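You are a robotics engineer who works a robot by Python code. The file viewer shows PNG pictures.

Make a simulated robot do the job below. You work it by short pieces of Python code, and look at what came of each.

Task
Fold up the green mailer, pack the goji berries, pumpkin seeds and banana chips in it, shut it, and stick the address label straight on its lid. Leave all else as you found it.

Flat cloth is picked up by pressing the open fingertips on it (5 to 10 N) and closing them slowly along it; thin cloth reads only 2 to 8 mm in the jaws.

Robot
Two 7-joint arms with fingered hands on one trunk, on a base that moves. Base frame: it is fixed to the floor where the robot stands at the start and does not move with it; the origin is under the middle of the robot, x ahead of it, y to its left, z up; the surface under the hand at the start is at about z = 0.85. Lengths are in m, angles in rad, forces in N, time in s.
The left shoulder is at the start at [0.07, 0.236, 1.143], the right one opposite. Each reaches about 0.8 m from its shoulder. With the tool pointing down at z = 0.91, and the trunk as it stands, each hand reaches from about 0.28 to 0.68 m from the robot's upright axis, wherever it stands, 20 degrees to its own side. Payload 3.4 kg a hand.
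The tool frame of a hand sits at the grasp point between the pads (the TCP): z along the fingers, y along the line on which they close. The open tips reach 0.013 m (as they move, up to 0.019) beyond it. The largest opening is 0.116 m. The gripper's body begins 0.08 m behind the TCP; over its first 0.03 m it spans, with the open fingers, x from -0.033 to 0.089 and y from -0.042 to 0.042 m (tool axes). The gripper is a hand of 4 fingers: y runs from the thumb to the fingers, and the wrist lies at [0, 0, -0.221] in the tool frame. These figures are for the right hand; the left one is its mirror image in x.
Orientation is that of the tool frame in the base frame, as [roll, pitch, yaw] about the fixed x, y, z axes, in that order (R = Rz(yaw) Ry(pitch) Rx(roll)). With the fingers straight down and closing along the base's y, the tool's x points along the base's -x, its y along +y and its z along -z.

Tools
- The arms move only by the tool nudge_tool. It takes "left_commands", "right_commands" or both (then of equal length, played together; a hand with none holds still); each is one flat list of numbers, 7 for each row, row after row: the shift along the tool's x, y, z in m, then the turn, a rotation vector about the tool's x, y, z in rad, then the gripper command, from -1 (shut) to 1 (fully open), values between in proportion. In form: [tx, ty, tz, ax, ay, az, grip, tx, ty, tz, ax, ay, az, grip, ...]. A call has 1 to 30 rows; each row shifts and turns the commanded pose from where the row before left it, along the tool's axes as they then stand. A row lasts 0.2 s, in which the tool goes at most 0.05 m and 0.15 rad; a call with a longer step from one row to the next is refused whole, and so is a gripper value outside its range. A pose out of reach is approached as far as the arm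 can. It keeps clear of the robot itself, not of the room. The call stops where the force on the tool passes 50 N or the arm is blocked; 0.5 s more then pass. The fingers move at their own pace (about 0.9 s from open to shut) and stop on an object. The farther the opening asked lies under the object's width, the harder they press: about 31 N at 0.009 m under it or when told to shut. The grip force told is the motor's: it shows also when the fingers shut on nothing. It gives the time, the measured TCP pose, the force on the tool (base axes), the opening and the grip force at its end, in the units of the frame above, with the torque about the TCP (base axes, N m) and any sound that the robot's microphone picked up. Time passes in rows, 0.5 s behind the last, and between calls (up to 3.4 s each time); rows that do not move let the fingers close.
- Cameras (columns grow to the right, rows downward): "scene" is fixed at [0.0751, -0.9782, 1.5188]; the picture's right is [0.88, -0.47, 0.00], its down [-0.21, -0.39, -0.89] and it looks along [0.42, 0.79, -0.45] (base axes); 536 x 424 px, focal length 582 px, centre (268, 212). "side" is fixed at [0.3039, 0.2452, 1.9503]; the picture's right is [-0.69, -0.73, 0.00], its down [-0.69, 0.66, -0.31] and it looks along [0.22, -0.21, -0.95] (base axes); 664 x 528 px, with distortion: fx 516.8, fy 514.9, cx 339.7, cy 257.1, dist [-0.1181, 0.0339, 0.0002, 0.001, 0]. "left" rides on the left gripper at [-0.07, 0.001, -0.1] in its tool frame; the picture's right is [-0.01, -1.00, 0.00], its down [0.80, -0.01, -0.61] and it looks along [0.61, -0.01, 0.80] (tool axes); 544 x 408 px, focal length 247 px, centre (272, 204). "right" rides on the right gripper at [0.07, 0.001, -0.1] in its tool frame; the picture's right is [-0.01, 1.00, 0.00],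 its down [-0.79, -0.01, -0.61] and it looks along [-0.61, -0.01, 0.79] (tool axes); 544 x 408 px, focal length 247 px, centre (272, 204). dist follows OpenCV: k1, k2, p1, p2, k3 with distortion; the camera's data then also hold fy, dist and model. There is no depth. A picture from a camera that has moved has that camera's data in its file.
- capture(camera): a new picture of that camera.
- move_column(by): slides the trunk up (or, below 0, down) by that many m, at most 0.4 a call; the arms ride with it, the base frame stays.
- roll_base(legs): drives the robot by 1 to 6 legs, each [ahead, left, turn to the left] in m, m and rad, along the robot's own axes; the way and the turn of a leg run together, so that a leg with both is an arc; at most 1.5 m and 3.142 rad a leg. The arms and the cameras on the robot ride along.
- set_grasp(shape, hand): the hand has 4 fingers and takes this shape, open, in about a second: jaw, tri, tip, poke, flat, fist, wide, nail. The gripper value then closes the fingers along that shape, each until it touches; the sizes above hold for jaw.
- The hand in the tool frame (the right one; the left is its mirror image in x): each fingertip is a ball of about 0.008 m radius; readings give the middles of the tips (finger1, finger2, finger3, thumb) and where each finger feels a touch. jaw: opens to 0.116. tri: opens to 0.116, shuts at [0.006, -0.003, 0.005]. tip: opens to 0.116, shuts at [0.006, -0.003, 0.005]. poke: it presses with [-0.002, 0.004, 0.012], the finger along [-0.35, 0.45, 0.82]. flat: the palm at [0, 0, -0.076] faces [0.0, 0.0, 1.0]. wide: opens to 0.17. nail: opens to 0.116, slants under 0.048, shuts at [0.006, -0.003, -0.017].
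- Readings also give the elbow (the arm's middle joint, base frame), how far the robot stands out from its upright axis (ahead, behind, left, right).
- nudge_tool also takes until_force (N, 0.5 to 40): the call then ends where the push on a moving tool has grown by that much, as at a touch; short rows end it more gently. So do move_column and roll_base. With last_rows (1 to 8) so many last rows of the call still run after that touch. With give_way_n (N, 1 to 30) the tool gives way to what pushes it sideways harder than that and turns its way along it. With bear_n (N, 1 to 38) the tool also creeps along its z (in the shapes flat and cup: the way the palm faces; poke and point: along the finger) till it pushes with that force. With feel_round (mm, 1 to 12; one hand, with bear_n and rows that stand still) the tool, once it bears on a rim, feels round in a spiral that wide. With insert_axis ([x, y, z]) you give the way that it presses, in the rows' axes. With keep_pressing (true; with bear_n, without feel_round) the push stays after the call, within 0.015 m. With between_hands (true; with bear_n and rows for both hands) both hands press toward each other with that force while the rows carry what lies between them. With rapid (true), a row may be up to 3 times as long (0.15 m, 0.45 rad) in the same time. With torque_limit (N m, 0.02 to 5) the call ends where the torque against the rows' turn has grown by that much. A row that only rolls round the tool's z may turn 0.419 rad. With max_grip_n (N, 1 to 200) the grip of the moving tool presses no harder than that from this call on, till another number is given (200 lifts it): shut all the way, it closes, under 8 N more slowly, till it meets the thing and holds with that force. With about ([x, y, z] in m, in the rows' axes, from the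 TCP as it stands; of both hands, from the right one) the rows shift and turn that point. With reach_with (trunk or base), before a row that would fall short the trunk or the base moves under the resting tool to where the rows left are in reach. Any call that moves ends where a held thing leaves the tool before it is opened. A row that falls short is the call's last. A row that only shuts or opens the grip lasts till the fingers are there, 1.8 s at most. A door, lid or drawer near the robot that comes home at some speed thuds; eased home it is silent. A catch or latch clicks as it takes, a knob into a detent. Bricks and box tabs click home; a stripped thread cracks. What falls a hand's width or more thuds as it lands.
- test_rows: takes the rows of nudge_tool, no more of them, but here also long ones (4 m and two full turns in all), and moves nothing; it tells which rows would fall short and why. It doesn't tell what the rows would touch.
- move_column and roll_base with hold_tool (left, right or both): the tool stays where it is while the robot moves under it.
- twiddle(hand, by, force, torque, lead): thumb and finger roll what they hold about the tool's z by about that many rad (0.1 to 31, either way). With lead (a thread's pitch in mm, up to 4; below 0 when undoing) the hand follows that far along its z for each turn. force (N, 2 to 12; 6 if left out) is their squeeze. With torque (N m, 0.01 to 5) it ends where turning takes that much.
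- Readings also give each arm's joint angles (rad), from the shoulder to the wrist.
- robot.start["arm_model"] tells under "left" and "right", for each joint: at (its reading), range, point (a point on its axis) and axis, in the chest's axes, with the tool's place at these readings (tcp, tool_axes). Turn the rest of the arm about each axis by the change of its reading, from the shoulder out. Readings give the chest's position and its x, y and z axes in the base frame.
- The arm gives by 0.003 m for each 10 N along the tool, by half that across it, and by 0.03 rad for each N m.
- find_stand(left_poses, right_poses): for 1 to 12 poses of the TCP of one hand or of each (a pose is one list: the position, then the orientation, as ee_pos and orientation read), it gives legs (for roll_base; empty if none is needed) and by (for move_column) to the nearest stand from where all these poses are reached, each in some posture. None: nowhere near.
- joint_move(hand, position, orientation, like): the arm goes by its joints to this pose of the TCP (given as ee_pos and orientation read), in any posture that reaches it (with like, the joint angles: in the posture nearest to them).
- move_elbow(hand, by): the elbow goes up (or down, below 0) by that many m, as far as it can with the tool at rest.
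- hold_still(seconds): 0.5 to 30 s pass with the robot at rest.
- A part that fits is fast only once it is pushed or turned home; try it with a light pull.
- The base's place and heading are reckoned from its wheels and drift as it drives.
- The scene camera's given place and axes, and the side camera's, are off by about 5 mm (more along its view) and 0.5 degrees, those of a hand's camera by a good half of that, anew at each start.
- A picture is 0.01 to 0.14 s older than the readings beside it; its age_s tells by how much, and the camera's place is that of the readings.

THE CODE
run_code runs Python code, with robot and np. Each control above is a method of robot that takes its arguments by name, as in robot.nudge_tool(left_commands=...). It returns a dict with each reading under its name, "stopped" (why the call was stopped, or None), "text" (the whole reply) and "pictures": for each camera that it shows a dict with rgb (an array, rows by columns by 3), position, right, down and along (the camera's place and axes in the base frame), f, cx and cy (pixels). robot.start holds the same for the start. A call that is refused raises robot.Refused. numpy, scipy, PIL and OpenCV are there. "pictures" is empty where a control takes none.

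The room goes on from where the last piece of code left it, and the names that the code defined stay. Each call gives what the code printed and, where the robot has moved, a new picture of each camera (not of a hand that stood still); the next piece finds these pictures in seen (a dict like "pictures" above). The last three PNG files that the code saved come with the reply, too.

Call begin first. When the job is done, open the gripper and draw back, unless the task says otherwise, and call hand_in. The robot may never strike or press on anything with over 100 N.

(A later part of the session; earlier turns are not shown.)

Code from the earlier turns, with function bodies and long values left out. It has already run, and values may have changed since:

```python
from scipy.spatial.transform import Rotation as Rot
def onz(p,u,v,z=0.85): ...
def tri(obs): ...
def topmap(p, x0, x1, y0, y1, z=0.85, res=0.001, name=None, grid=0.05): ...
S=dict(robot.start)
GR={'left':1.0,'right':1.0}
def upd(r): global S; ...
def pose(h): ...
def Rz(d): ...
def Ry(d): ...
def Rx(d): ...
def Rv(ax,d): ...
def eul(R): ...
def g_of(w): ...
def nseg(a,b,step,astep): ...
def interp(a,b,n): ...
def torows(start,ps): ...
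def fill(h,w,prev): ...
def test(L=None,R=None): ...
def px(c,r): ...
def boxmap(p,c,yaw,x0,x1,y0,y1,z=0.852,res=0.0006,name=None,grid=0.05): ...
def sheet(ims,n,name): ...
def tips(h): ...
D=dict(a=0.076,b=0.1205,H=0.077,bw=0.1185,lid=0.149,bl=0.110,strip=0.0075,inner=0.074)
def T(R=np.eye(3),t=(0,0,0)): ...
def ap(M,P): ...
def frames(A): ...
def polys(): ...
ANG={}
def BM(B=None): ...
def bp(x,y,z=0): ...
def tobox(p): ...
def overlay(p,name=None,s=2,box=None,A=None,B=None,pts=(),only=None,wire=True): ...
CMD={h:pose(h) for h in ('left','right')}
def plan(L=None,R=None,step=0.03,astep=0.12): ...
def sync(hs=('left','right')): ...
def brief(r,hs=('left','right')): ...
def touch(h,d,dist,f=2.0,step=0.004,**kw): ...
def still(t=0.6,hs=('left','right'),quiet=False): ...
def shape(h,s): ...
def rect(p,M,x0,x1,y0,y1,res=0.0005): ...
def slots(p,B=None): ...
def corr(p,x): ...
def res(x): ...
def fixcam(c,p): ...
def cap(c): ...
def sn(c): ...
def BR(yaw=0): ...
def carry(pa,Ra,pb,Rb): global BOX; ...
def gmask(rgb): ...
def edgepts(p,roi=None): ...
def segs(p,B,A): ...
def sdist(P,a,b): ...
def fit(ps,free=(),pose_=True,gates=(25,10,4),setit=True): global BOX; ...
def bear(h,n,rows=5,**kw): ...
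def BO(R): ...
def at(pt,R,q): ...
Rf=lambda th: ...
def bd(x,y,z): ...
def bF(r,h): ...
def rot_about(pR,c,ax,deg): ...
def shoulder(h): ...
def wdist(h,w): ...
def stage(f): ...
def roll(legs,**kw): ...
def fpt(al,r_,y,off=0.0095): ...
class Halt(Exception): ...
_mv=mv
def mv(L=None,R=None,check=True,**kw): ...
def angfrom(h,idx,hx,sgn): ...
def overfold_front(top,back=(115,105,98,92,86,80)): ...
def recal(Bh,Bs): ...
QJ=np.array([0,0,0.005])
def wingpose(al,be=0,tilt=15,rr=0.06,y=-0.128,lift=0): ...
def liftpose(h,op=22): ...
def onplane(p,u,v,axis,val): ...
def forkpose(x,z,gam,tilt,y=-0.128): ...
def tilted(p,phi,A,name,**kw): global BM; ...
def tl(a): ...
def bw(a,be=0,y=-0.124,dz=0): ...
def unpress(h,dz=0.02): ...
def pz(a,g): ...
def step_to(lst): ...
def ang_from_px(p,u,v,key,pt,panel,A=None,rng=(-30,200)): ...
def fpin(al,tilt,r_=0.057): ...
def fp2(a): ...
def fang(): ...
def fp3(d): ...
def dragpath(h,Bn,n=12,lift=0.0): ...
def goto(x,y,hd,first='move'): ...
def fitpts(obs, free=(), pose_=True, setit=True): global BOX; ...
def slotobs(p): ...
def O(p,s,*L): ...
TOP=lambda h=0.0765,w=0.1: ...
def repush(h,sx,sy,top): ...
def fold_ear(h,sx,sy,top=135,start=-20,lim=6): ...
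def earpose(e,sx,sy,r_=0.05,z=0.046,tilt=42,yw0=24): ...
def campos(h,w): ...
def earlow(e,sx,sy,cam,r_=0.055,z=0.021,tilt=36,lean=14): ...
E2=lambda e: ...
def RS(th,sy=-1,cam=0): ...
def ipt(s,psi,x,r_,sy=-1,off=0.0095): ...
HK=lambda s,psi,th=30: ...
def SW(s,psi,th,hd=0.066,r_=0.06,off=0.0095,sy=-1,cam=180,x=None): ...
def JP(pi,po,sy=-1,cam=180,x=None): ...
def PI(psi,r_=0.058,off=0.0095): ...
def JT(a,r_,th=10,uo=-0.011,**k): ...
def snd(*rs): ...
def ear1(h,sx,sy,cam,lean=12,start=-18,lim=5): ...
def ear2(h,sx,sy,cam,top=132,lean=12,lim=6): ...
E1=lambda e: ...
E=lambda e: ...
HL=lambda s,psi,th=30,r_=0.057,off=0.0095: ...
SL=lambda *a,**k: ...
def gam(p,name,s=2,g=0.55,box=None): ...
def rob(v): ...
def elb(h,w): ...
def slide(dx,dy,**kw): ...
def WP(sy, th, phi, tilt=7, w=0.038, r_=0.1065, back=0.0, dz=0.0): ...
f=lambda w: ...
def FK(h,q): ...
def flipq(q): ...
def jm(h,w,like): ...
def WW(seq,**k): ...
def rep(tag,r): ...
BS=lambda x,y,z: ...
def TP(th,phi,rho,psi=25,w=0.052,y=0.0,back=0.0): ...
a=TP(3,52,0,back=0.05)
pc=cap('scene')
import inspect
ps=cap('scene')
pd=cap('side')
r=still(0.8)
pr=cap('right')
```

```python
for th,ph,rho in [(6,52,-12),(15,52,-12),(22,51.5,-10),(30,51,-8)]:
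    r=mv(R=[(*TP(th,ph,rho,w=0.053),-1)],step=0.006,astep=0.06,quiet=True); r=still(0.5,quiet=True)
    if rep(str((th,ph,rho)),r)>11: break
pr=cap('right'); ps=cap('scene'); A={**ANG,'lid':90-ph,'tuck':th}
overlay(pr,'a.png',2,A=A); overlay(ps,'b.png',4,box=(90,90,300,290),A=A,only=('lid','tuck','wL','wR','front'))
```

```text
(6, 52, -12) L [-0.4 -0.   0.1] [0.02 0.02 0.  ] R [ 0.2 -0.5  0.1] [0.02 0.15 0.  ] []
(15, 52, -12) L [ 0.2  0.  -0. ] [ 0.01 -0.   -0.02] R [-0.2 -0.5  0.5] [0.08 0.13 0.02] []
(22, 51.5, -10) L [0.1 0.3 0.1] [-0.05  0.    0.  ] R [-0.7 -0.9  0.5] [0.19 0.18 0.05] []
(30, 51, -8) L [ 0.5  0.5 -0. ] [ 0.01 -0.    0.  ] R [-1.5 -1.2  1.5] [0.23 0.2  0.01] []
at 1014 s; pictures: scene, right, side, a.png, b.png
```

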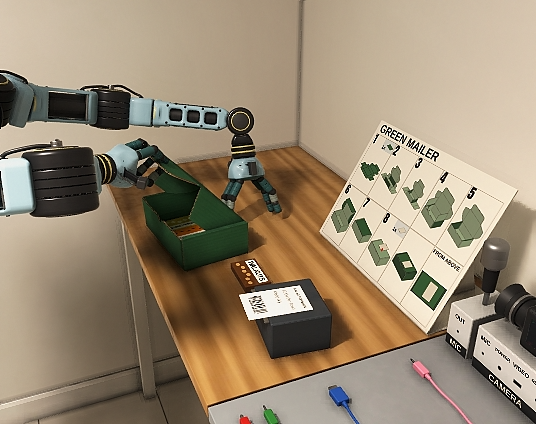

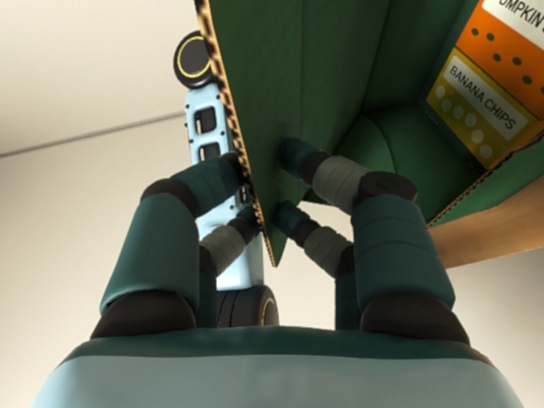

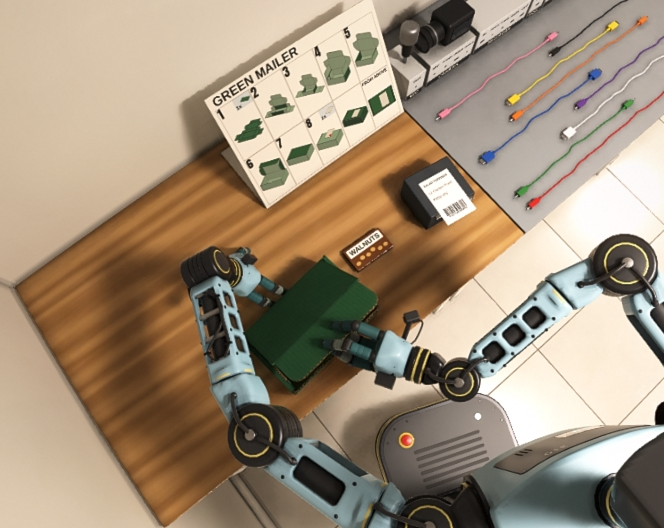

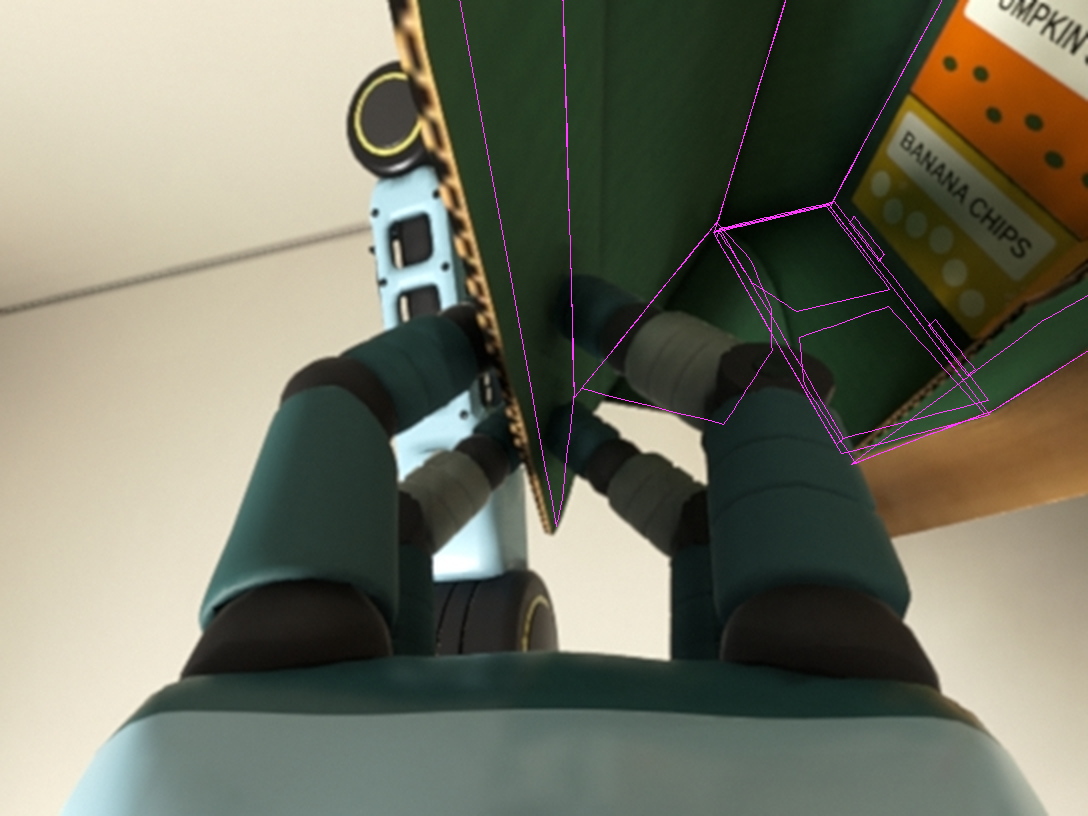

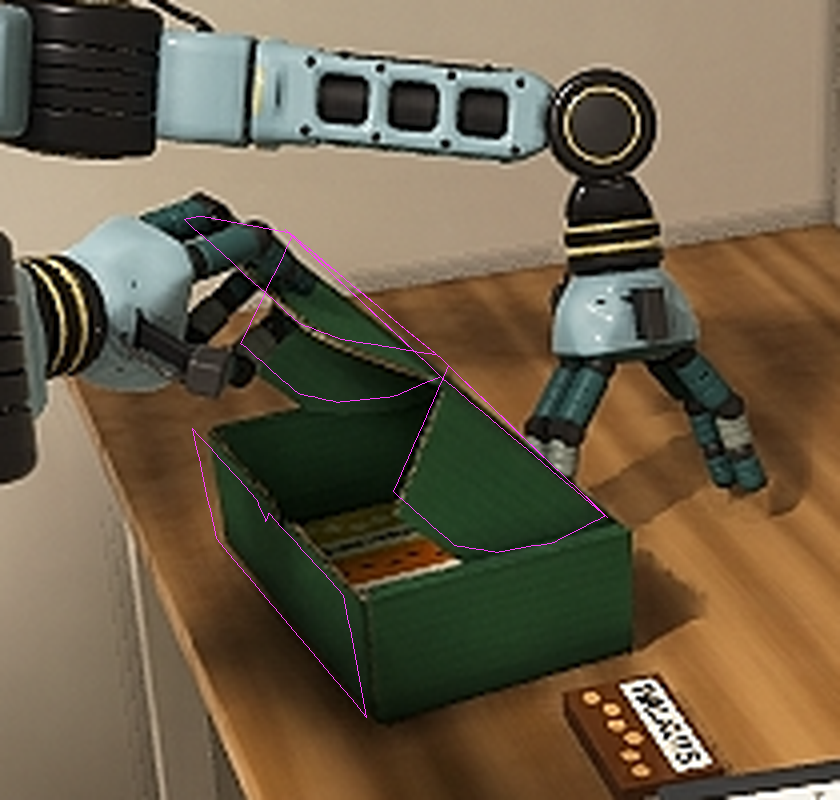

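```python
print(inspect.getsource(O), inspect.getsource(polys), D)
ANG.update({'lid':42,'tuck':18})
fitpts(O(pr,2,(553,533,'tuck',(0.071,0.104,0)),(408,0,'tuck',[(0.071,0.104,0),(0.071,-0.02,0)]),(600,100,'tuck',[(0,0.104,0.0015),(0,-0.05,0.0015)]),(603,270,'tuck',[(0,0.104,0.0015),(0,-0.05,0.0015)])),free=('lid','tuck'),pose_=False)
overlay(pr,'a.png',2)
M=BM()@frames(ANG)['tuck']; 
for k,v in tips('right').items() if isinstance(tips('right'),dict) else enumerate(tips('right')): print(k,(np.linalg.inv(M)@np.r_[v,1])[:3].round(4))
```

```text
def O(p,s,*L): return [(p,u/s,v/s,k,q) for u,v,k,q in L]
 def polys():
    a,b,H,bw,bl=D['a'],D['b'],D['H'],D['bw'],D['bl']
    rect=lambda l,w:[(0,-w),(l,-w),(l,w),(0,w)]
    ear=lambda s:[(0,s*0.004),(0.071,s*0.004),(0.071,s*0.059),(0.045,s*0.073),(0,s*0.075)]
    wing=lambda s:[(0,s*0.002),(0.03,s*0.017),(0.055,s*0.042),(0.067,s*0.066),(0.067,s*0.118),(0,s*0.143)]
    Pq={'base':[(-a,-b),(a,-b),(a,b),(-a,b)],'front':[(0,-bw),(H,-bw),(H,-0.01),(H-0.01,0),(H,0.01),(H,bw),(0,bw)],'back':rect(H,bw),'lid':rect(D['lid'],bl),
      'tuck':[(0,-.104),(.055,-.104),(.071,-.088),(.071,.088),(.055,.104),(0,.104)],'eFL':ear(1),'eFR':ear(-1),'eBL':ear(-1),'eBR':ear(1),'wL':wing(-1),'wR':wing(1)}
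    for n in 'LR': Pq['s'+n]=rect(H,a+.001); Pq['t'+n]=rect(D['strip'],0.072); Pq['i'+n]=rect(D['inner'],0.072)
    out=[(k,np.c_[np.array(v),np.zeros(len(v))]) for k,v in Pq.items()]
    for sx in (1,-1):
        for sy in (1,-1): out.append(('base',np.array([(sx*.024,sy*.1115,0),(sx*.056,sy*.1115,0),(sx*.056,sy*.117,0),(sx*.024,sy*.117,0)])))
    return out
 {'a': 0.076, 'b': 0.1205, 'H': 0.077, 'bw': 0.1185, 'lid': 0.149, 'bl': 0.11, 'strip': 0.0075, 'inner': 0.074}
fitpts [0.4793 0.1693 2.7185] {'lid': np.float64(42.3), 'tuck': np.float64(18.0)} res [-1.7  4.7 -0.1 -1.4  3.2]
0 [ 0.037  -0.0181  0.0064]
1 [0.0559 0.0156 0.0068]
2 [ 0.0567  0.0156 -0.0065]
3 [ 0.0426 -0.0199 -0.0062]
at 1014 s; pictures: a.png
```

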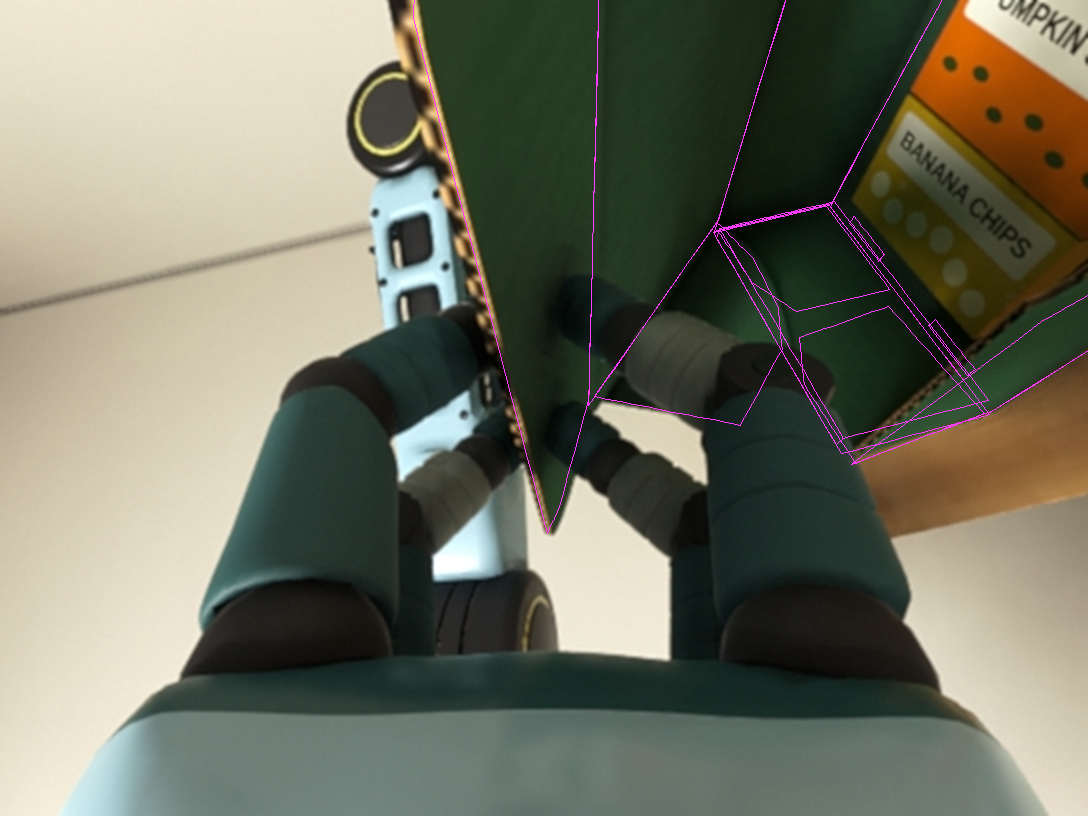

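```python
for th,ph,rho in [(30,48,-15),(38,48.5,-10),(45,49,-5),(53,49.5,0),(60,50,5)]:
    r=mv(R=[(*TP(th,ph,rho,w=0.048),-1)],step=0.005,astep=0.06,quiet=True,max_grip_n=22); r=still(0.5,quiet=True)
    if rep(str((th,ph,rho)),r)>11: break
pr=cap('right'); ps=cap('scene'); A={**ANG,'lid':90-ph,'tuck':th}
overlay(pr,'a.png',2,A=A); overlay(ps,'b.png',4,box=(90,90,300,290),A=A,only=('lid','tuck','wL','wR','front'))
```

```text
(30, 48, -15) L [4.  0.4 0.5] [-0.01  0.    0.08] R [-5.3 -0.7  4.5] [0.04 0.15 0.03] []
(38, 48.5, -10) L [6.  0.2 0. ] [-0.   -0.01  0.05] R [-5.7 -0.1  5.4] [ 0.12  0.11 -0.01] []
(45, 49, -5) L [ 7.6  0.6 -0.5] [-0.02 -0.03  0.03] R [-6.   1.5  4.2] [0.17 0.1  0.03] []
(53, 49.5, 0) L [ 7.5 -0.6 -1.1] [ 0.03 -0.07  0.07] R [-5.5  1.2  3.5] [0.2  0.06 0.1 ] []
(60, 50, 5) L [ 7.3 -0.  -0.8] [ 0.07 -0.06  0.07] R [-5.3  0.7  3.8] [0.15 0.02 0.11] []
at 1021 s; pictures: scene, right, side, a.png, b.png
```

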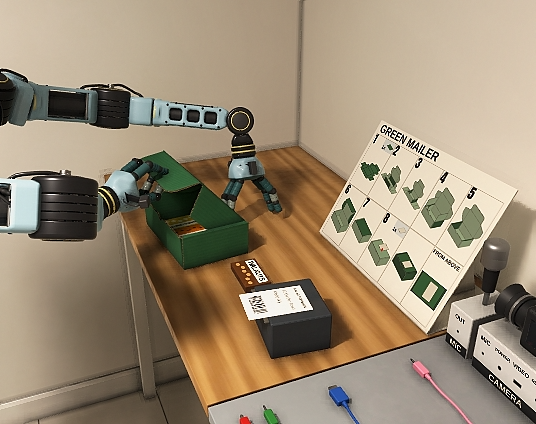

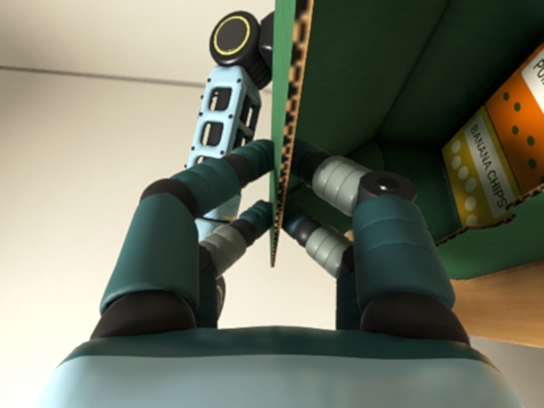

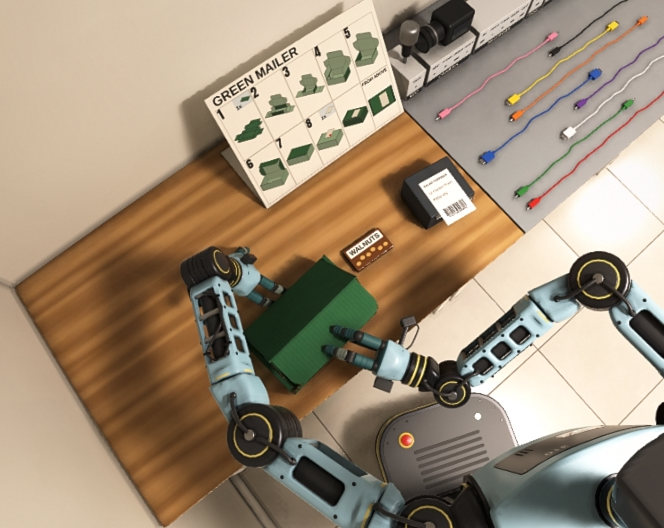

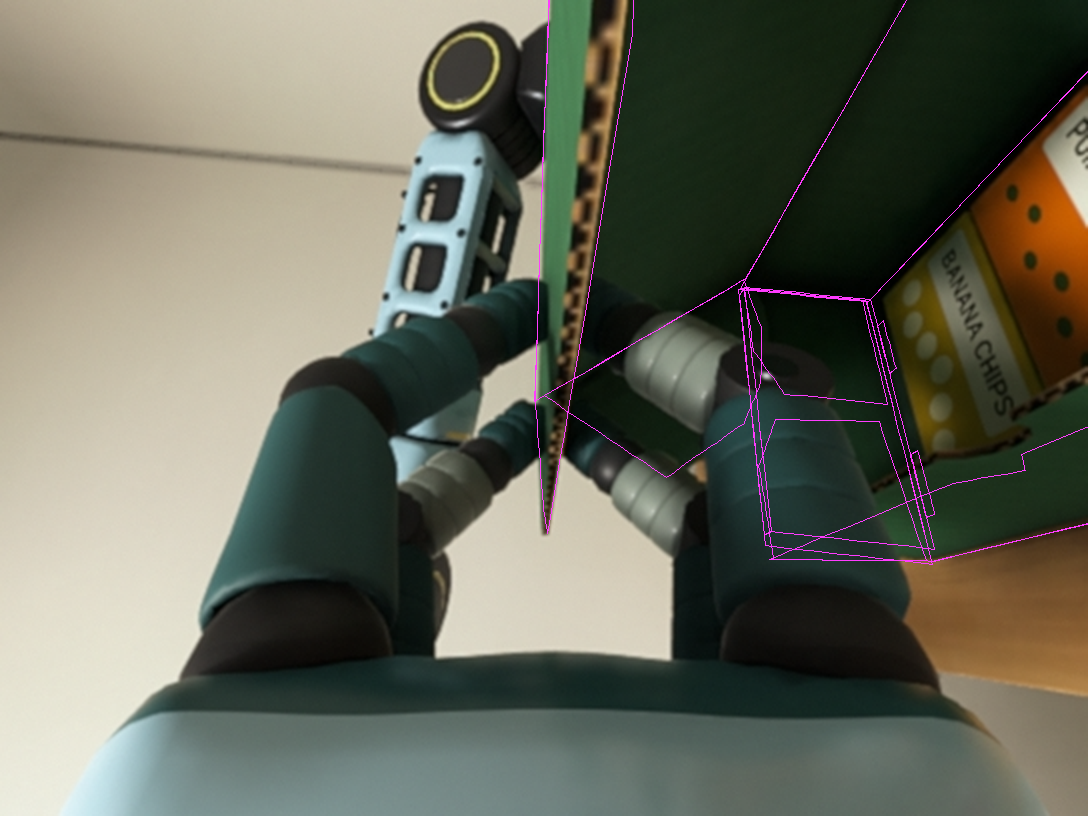

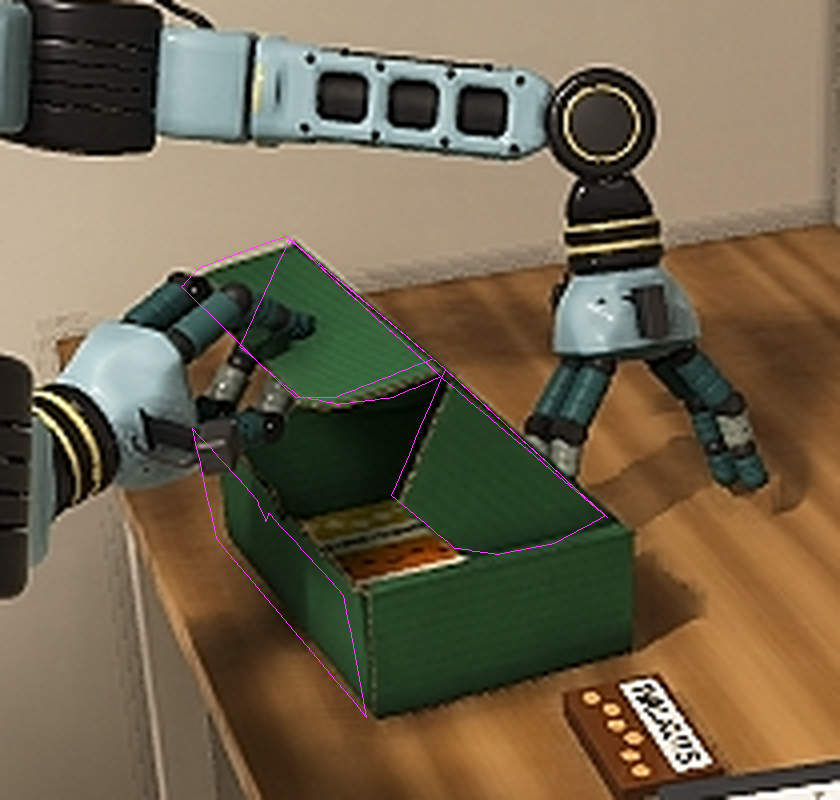

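```python
for th,ph,rho in [(66,48,8),(72,47.5,12),(78,47,16),(84,47,19)]:
    r=mv(R=[(*TP(th,ph,rho,w=0.048),-1)],step=0.005,astep=0.06,quiet=True,max_grip_n=18); r=still(0.5,quiet=True)
    if rep(str((th,ph,rho)),r)>11: break
pr=cap('right'); ps=cap('scene'); A={**ANG,'lid':90-ph,'tuck':th}
overlay(pr,'a.png',2,A=A); overlay(ps,'b.png',4,box=(90,90,300,290),A=A,only=('lid','tuck','wL','wR','front'))
```

```text
(66, 48, 8) L [ 4.5 -0.8 -0.8] [ 0.02 -0.08  0.07] R [-3.6  0.3  3.5] [0.1  0.02 0.08] []
(72, 47.5, 12) L [ 3.3 -0.3  0.1] [-0.04  0.    0.08] R [-3.6  0.3  3.3] [ 0.14 -0.02  0.04] []
(78, 47, 16) L [ 2.8 -0.6  0.2] [-0.03  0.05  0.09] R [-3.1  2.4  2.6] [ 0.2  -0.03  0.15] []
(84, 47, 19) L [ 3.1 -0.2 -0.2] [0.02 0.03 0.03] R [-3.6  0.7  2.8] [ 0.18 -0.05  0.15] []
at 1028 s; pictures: scene, right, side, a.png, b.png
```

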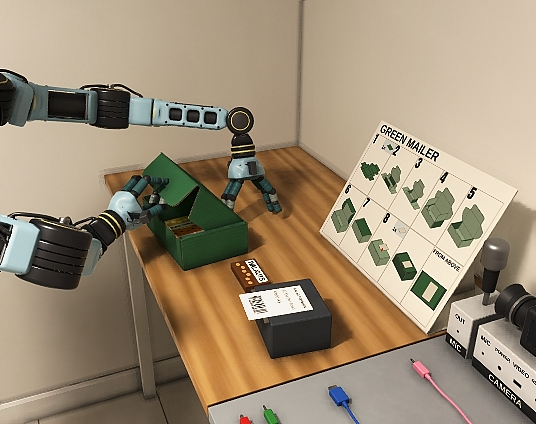

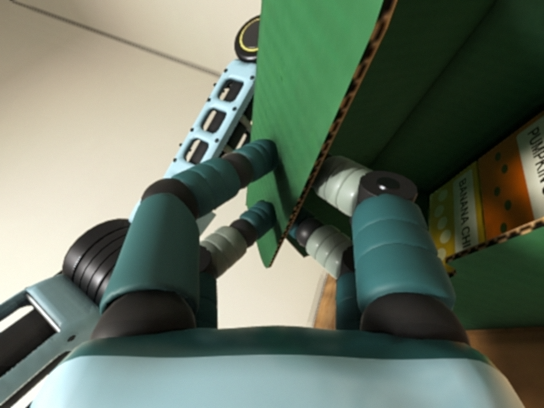

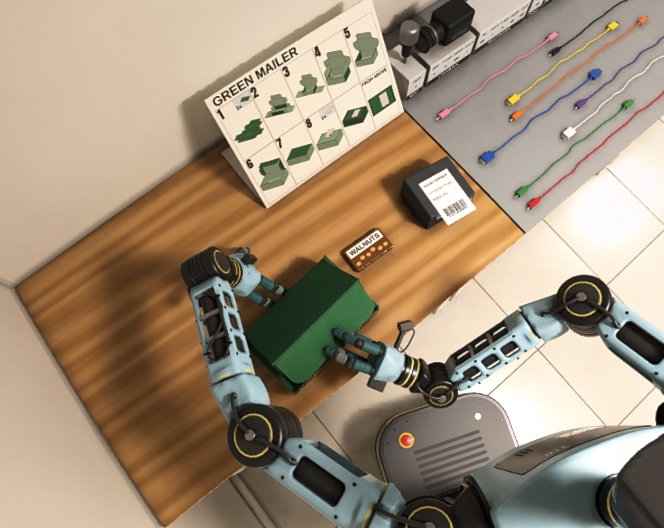

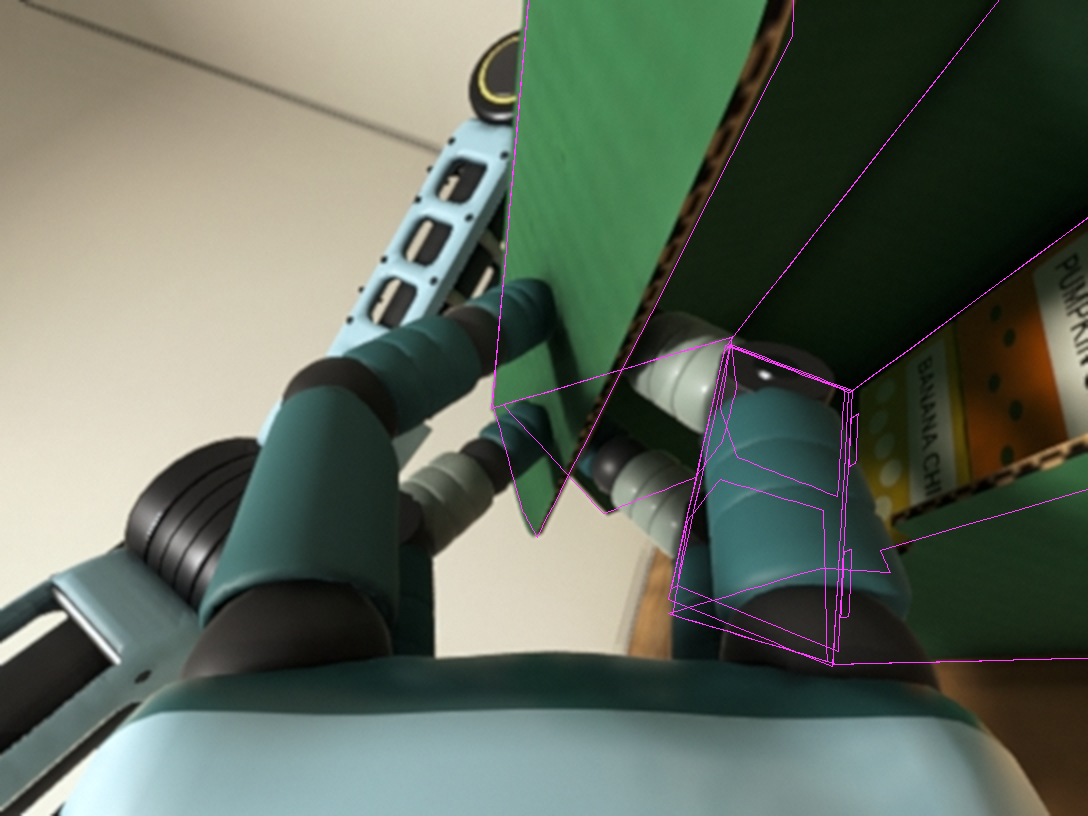

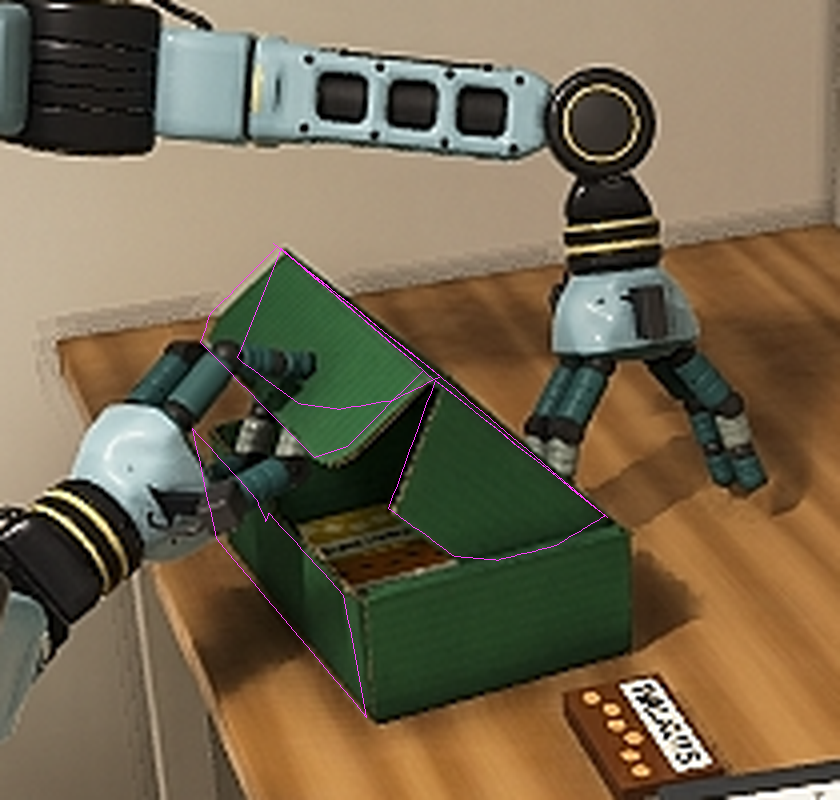

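```python
for th,ph,rho in [(72,47.5,12),(60,48,4),(52,48,0)]:
    r=mv(R=[(*TP(th,ph,rho,w=0.048),-1)],step=0.006,astep=0.06,quiet=True); r=still(0.5,quiet=True)
    rep(str((th,ph,rho)),r)
r=mv(R=[(*CMD['right'],g_of(0.04))],max_grip_n=200,quiet=True); r=still(0.6,quiet=True); rep('open',r)
r=mv(R=[(*TP(52,48,0,w=0.048,back=0.08),g_of(0.04))],step=0.012,until_force=3); 
pr=cap('right'); ps=cap('scene'); A={**ANG,'lid':90-48,'tuck':48}
overlay(pr,'a.png',2,A=A); overlay(ps,'b.png',4,box=(90,90,300,290),A=A,only=('lid','tuck','wL','wR','front'))
```

```text
(72, 47.5, 12) L [ 2.2 -0.4  0.5] [-0.03  0.01  0.08] R [-1.5  1.8  1.1] [0.08 0.03 0.08] []
(60, 48, 4) L [ 1.  -0.1  0.5] [0.01 0.02 0.01] R [-0.8 -0.3  0.4] [ 0.03 -0.01  0.03] []
(52, 48, 0) L [-0.  -0.   0.4] [0.03 0.01 0.02] R [ 0.4 -0.8 -0. ] [-0.03  0.05 -0.04] []
open L [ 0.1 -0.5 -0.2] [ 0.02 -0.01  0.01] R [-0.   0.1 -0.6] [-0.02 -0.04  0.03] []
t=1037.3
 r p=[0.3349 0.1263 1.0301] box=[-0.1462 -0.0361  0.1786] o=[-86.3  -1.9 -62.2] F=[0.2, -0.4, 0.1] T=[-0.01, -0.03, -0.04] open=0.0391 gf=0.1 elbow=[ 0.13 -0.27  1.1 ]
at 1037 s; pictures: scene, right, side, a.png, b.png
```

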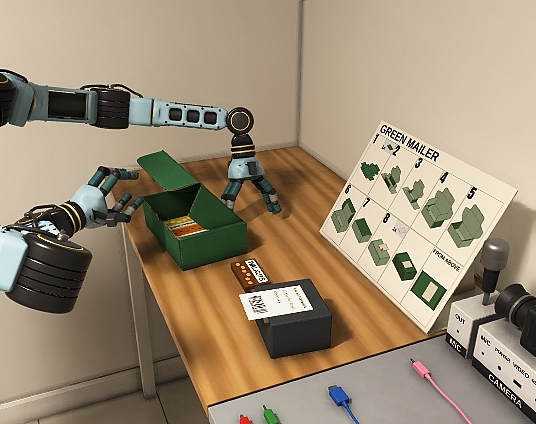

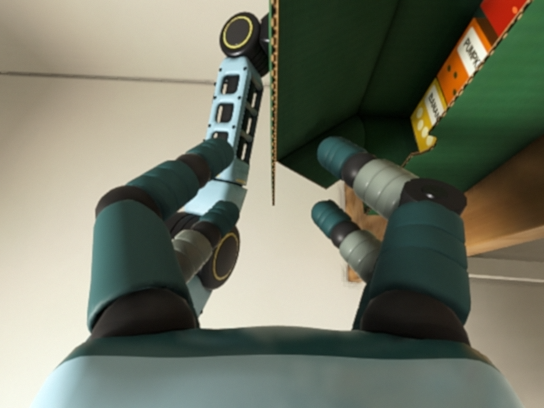

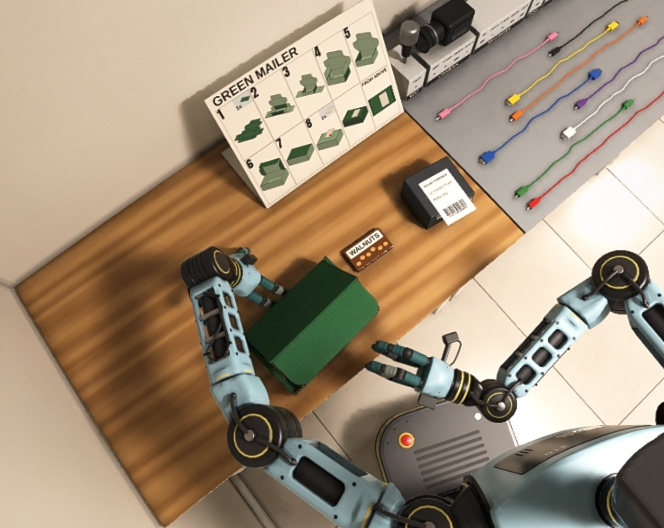

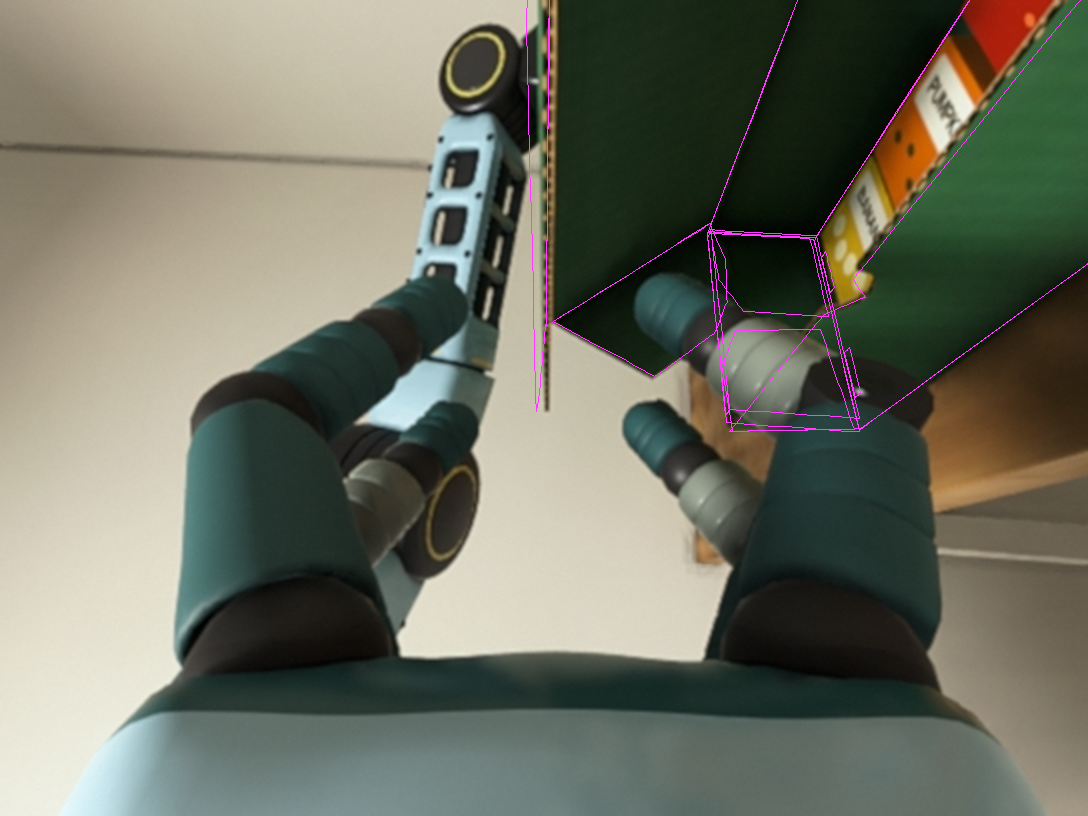

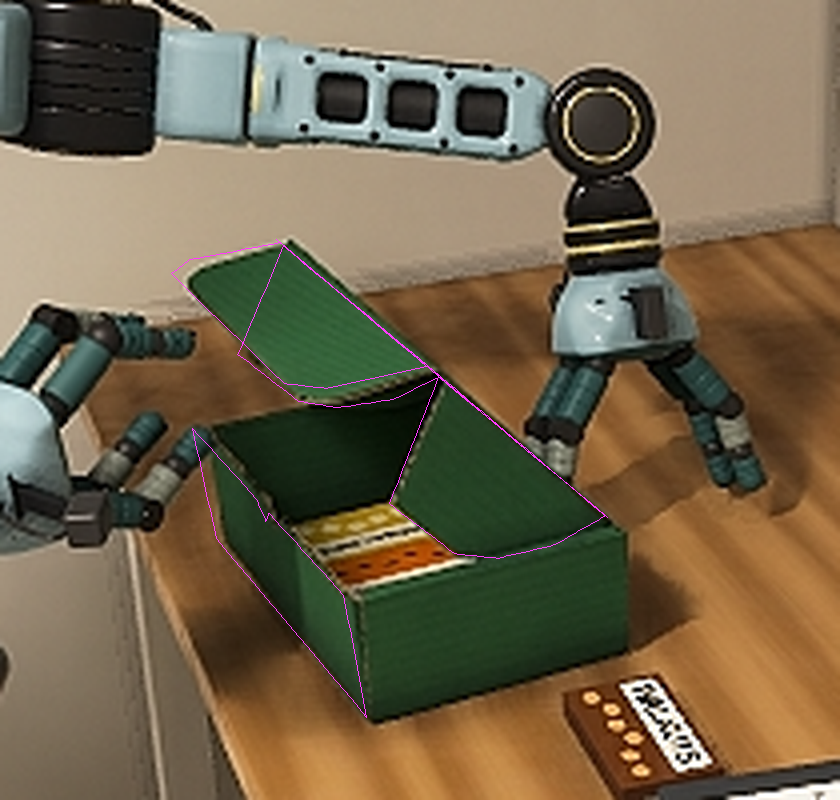

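```python
ANG.update({'lid':42,'tuck':52,'front':87.5})
OP=0.044; dAB=OP+0.016
def geo(phi,th):
    f=np.radians(phi); a=np.radians(phi-th)
    u=np.array([-np.cos(f),np.sin(f)]); n=np.array([np.sin(f),np.cos(f)]); C=np.array([0.076,0.077])+0.149*u
    t=np.array([-np.cos(a),np.sin(a)]); o=np.array([np.sin(a),np.cos(a)])
    return C,u,n,t,o
def RT(tilt):
    b=np.radians(tilt); z=bd(np.sin(b),0,-np.cos(b)); x=bd(0,-1,0); return np.c_[x,np.cross(z,x),z]
YS=-0.015
def SB(phi,th,tilt,w=0.04,off=0.0,dx=0.0):
    C,u,n,t,o=geo(phi,th); B=C+w*t+(0.0095+off)*o
    return at(bp(B[0]+dx,YS,B[1]),RT(tilt),np.array([0,dAB/2,0.005]))
def SA(phi,tilt,r=0.114,off=0.0,d=None,y=None):
    C,u,n,t,o=geo(phi,90); A=C+(r-0.149)*u+(0.0095+off)*n
    return at(bp(A[0],YS if y is None else y,A[1]),RT(tilt),np.array([0,-(d or dAB)/2,0.005]))
def gapA(P,phi):
    C,u,n,t,o=geo(phi,90); A=tobox(P[0]+P[1]@np.array([0,-dAB/2,0.005]))[[0,2]]; B=tobox(P[0]+P[1]@np.array([0,dAB/2,0.005]))[[0,2]]
    return np.round([(A-C)@n-0.0095,(A-C)@u+0.149],4),B.round(4)
path1=[(48,52,38),(46,62,36),(43,74,33),(40,86,30),(37,96,27),(34,103,25),(32,106,25),(28,106,29),(24,106,33)]
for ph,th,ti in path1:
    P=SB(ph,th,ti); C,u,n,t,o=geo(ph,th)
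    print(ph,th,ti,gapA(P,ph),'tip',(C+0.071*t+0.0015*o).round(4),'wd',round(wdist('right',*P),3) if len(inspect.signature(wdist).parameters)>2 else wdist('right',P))
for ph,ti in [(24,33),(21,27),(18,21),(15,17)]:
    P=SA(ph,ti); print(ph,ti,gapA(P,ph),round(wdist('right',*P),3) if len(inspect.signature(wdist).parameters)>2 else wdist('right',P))
```

```text
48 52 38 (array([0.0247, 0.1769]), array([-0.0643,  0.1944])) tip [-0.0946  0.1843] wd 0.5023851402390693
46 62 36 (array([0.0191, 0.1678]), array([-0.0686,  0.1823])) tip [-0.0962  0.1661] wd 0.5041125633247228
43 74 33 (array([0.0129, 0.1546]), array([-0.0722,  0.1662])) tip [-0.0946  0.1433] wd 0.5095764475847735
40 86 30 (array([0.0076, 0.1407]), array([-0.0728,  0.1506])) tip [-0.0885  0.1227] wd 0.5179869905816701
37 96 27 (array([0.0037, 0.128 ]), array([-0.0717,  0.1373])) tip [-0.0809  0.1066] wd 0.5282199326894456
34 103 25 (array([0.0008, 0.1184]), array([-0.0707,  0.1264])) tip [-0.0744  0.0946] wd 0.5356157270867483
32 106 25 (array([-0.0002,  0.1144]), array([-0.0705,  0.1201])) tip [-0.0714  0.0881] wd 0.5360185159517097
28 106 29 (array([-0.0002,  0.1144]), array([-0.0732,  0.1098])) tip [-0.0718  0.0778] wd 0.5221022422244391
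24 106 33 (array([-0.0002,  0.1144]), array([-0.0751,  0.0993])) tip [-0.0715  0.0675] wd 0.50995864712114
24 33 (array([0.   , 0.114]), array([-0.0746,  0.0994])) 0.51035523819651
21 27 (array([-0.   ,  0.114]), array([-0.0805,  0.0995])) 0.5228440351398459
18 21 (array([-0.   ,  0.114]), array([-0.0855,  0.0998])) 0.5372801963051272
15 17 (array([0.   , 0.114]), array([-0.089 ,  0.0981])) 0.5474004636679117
at 1037 s; pictures: none, as the robot has not moved
```

```python
H0=SB(48,52,38,off=0.03)
p0,R0=CMD['right']
W=[(bp(-0.15,-0.03,0.26),R0,g_of(OP)),(bp(-0.10,-0.02,0.28),RT(45),g_of(OP)),(*H0,g_of(OP))]
t=test(R=W+[(*SB(*q),g_of(OP)) for q in path1]+[(*SA(15,17),g_of(OP))])
r=mv(R=W,step=0.02,astep=0.1)
pr=cap('right'); ps=cap('scene')
overlay(pr,'a.png',2); overlay(ps,'b.png',4,box=(90,90,300,290),only=('lid','tuck','wL','wR','front'))
```

```text
right hand would fall short: row 3, 4, 5, 6, 7, 8, 9, 10, 11, 12, 13 (row 3: joint 2 at its end (1 is at the shoulder); short by 0.011 m and 0.017 rad; no clear posture reaches the last pose from here; it does with the base 0.071 m ahead and 0.071 to the left; it does with the tool turned by [0.244, 0.017, 0.07] rad about the base axes; with reach_with the robot looks for a place from which the rows are in reach)
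right fingertips at the last pose, as now bent (base frame): [[0.395, 0.131, 0.95], [0.394, 0.169, 0.95], [0.447, 0.172, 0.967], [0.449, 0.135, 0.966]]
Traceback (most recent call last):
  File "code146", line 6, in <module>
    r=mv(R=W,step=0.02,astep=0.1)
  File "code30", line 11, in mv
    raise Halt(t['text'][:900])
Halt: right hand would fall short: row 11 (row 11: the arm would meet the robot's body; short by 0.012 m and 0.017 rad; no clear posture reaches the last pose from here; it does with the base 0.071 m ahead and 0.071 to the left; it does with the tool turned by [0.017, -0.262, 0.0] rad about the base axes; with reach_with the robot looks for a place from which the rows are in reach)
right fingertips at the last pose, as now bent (base frame): [[0.417, 0.132, 1.077], [0.416, 0.17, 1.077], [0.459, 0.172, 1.113], [0.461, 0.135, 1.112]]
at 1037 s; pictures: scene, side
```

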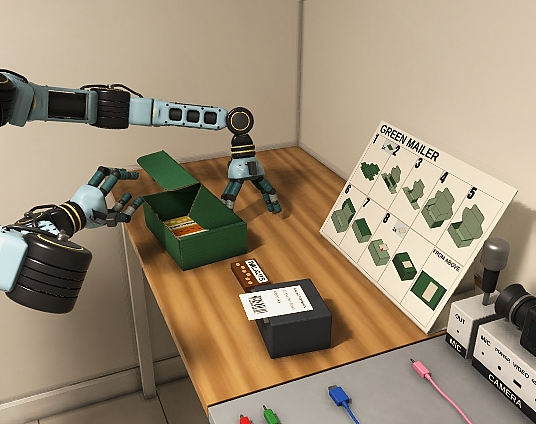

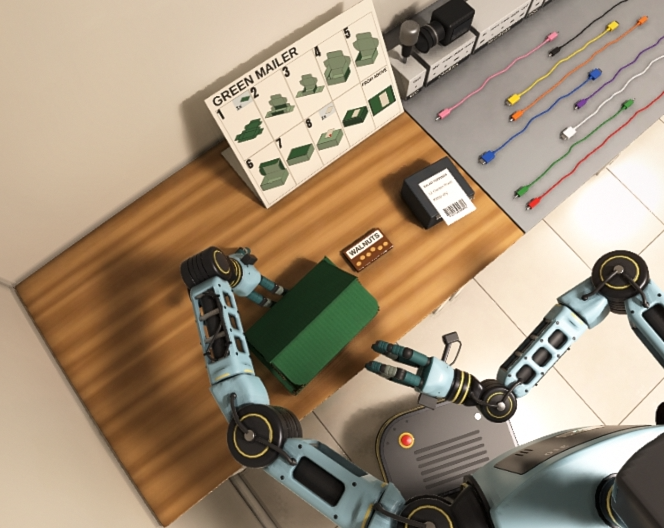

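```python
def P6(P): return list(P[0])+list(Rot.from_matrix(P[1]).as_euler('xyz'))
rp=[P6(H0),P6(SB(*path1[0])),P6(SB(*path1[3])),P6(SB(*path1[6])),P6(SB(*path1[8])),P6(SA(15,17)),P6(SA(0,25,r=0.125))]
t=robot.find_stand(left_poses=[P6(BS(0.0885,0,0.03))],right_poses=rp); print(t['text'])
print({k:v for k,v in S.items() if 'joint' in k or 'chest' in k or 'base' in k})
print([ (j['range']) for j in robot.start['arm_model']['right']['joints']] if 'joints' in robot.start['arm_model']['right'] else robot.start['arm_model']['right'])
```

```text
legs: [[0.075, 0.075, 0.0]]
by: 0.0
{'left_joint angles': [1.145, 0.815, -1.148, 0.831, 1.632, -1.356, -2.759], 'right_joint angles': [1.213, 0.093, -2.019, 2.018, -0.719, -1.189, -1.314], 'chest position': [-0.0576, 0.0799, 1.2121], 'chest axes': [[0.9081, -0.4187, -0.0028], [0.4187, 0.9081, -0.0015], [0.0031, 0.0002, 1.0]], "right joints allow a turn about the tool's z of": [6.109, -2.269], "left joints allow a turn about the tool's z of": [0.175, -5.76]}
{'at': [1.63677, 0.82798, -1.15715, 1.77814, -1.42244, 2.01079, 2.56319], 'range': [[-1.15192, 2.96706], [-0.40143, 2.56563], [-2.56563, 2.56563], [0.03491, 2.51327], [-2.86234, 2.86234], [-2.00713, 2.00713], [-3.00197, 3.00197]], 'point': [[0.0667, -0.1693, 0.0003], [0.0667, -0.2362, 0.0003], [0.122, -0.2966, 0.0041], [0.2697, -0.4199, 0.0258], [0.3403, -0.3633, 0.0714], [0.4419, -0.2069, 0.1598], [0.4422, -0.2069, 0.1048]], 'axis': [[0.0, -1.0, -0.0001], [0.0689, 0.0001, -0.9976], [0.6747, -0.7366, 0.0465], [-0.3585, -0.2719, 0.8931], [0.4925, 0.7576, 0.4283], [-0.8374, 0.5466, -0.0042], [0.0049, -0.0001, -1.0]], 'slides': [False, False, False, False, False, False, False], 'tcp': [0.443, -0.207, -0.0616], 'tool_axes': [[-1.0, -0.0001, -0.0049], [-0.0001, 1.0, -0.0001], [0.0049,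 -0.0001, -1.0]]}
at 1037 s; pictures: scene, side
```

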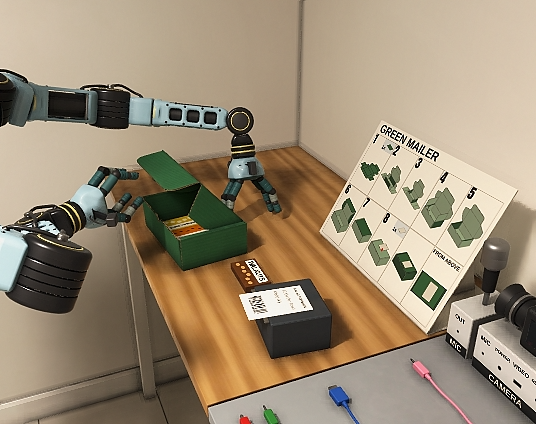

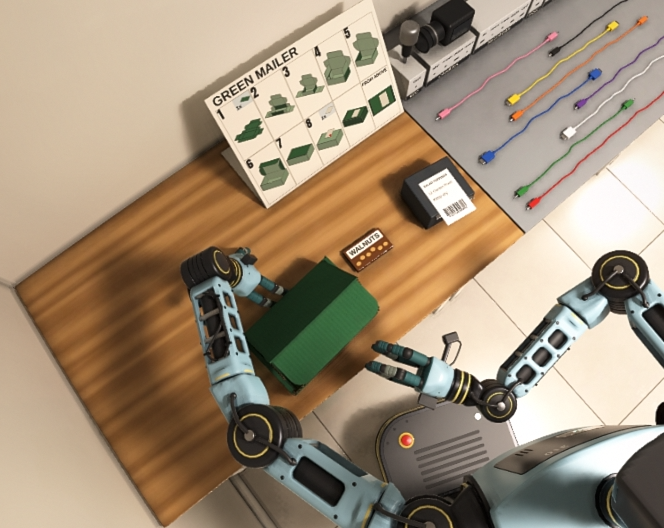

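```python
r=mv(R=W[:2],L=[(*BS(0.099,0,0.035),1)],step=0.02,astep=0.1)
X,Y,Hh=S['robot x, y, heading']; d=Rz(-np.degrees(Hh))@np.array([0.03-X,0.125-Y,0])
r=roll([[float(d[0]),float(d[1]),0.0],[0,0,float(np.radians(-17)-Hh)]],hold_tool='both'); print(r['text'][:300])
r=still(0.6)
t=test(R=[(*H0,g_of(OP))]+[(*SB(*q),g_of(OP)) for q in path1]+[(*SA(15,17),g_of(OP)),(*SA(0,25,r=0.125),g_of(OP))])
```

```text
t=1041.7
 l p=[0.6438 0.1799 0.8887] box=[0.1649 0.0028 0.0372] o=[177.  -19.9 -87.4] F=[-0.2, -0.6, 0.3] T=[0.02, -0.01, -0.01] open=0.1155 gf=0.1 elbow=[0.36 0.33 1.15]
 r p=[0.3819 0.1444 1.1322] box=[-0.0984 -0.0202  0.2807] o=[-134.9    0.1  -87.2] F=[0.1, -0.9, -0.2] T=[0.01, -0.01, 0.01] open=0.0436 gf=0.1 elbow=[ 0.18 -0.16  1.21]
robot [0.0356, 0.1237, -0.295] [0.651, 0.263, 0.478, 0.293] None
time: 1046.1
left_ee_pos: [0.6453, 0.1817, 0.889]
left_orientation: [3.088, -0.349, -1.521]
left_wrist_force: [-0.1, 0.5, 0.3]
left_torque: [0.02, 0.0, -0.04]
left_opening: 0.1155
left_gripper_force: 0.1
left_shape: jaw
left_fingertips: [[-0.0198, 0.0656, 0.0054], [0.0193, 0.0665, 0.0035], [0.0192, 
t=1047.5
 l p=[0.6452 0.1817 0.8892] box=[0.1663 0.0045 0.0377] o=[176.9 -20.  -87.1] F=[0.4, 0.4, -0.4] T=[0.0, 0.03, 0.02] open=0.1155 gf=0.1 elbow=[0.4  0.44 1.13]
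 r p=[0.3824 0.1448 1.1328] box=[-0.0979 -0.0198  0.2813] o=[-134.6    0.1  -87.1] F=[-0.6, 0.2, 0.2] T=[0.02, 0.01, -0.02] open=0.0436 gf=0.2 elbow=[ 0.3  -0.15  1.19]
  left_mean force: [0.27, 0.09, 0.09]
  right_mean force: [0.05, 0.06, 0.16]
every row is in reach
right fingertips at the last pose, as now bent (base frame): [[0.378, 0.131, 0.912], [0.376, 0.169, 0.912], [0.43, 0.171, 0.939], [0.432, 0.134, 0.938]]
at 1048 s; pictures: scene, right, left, side
```

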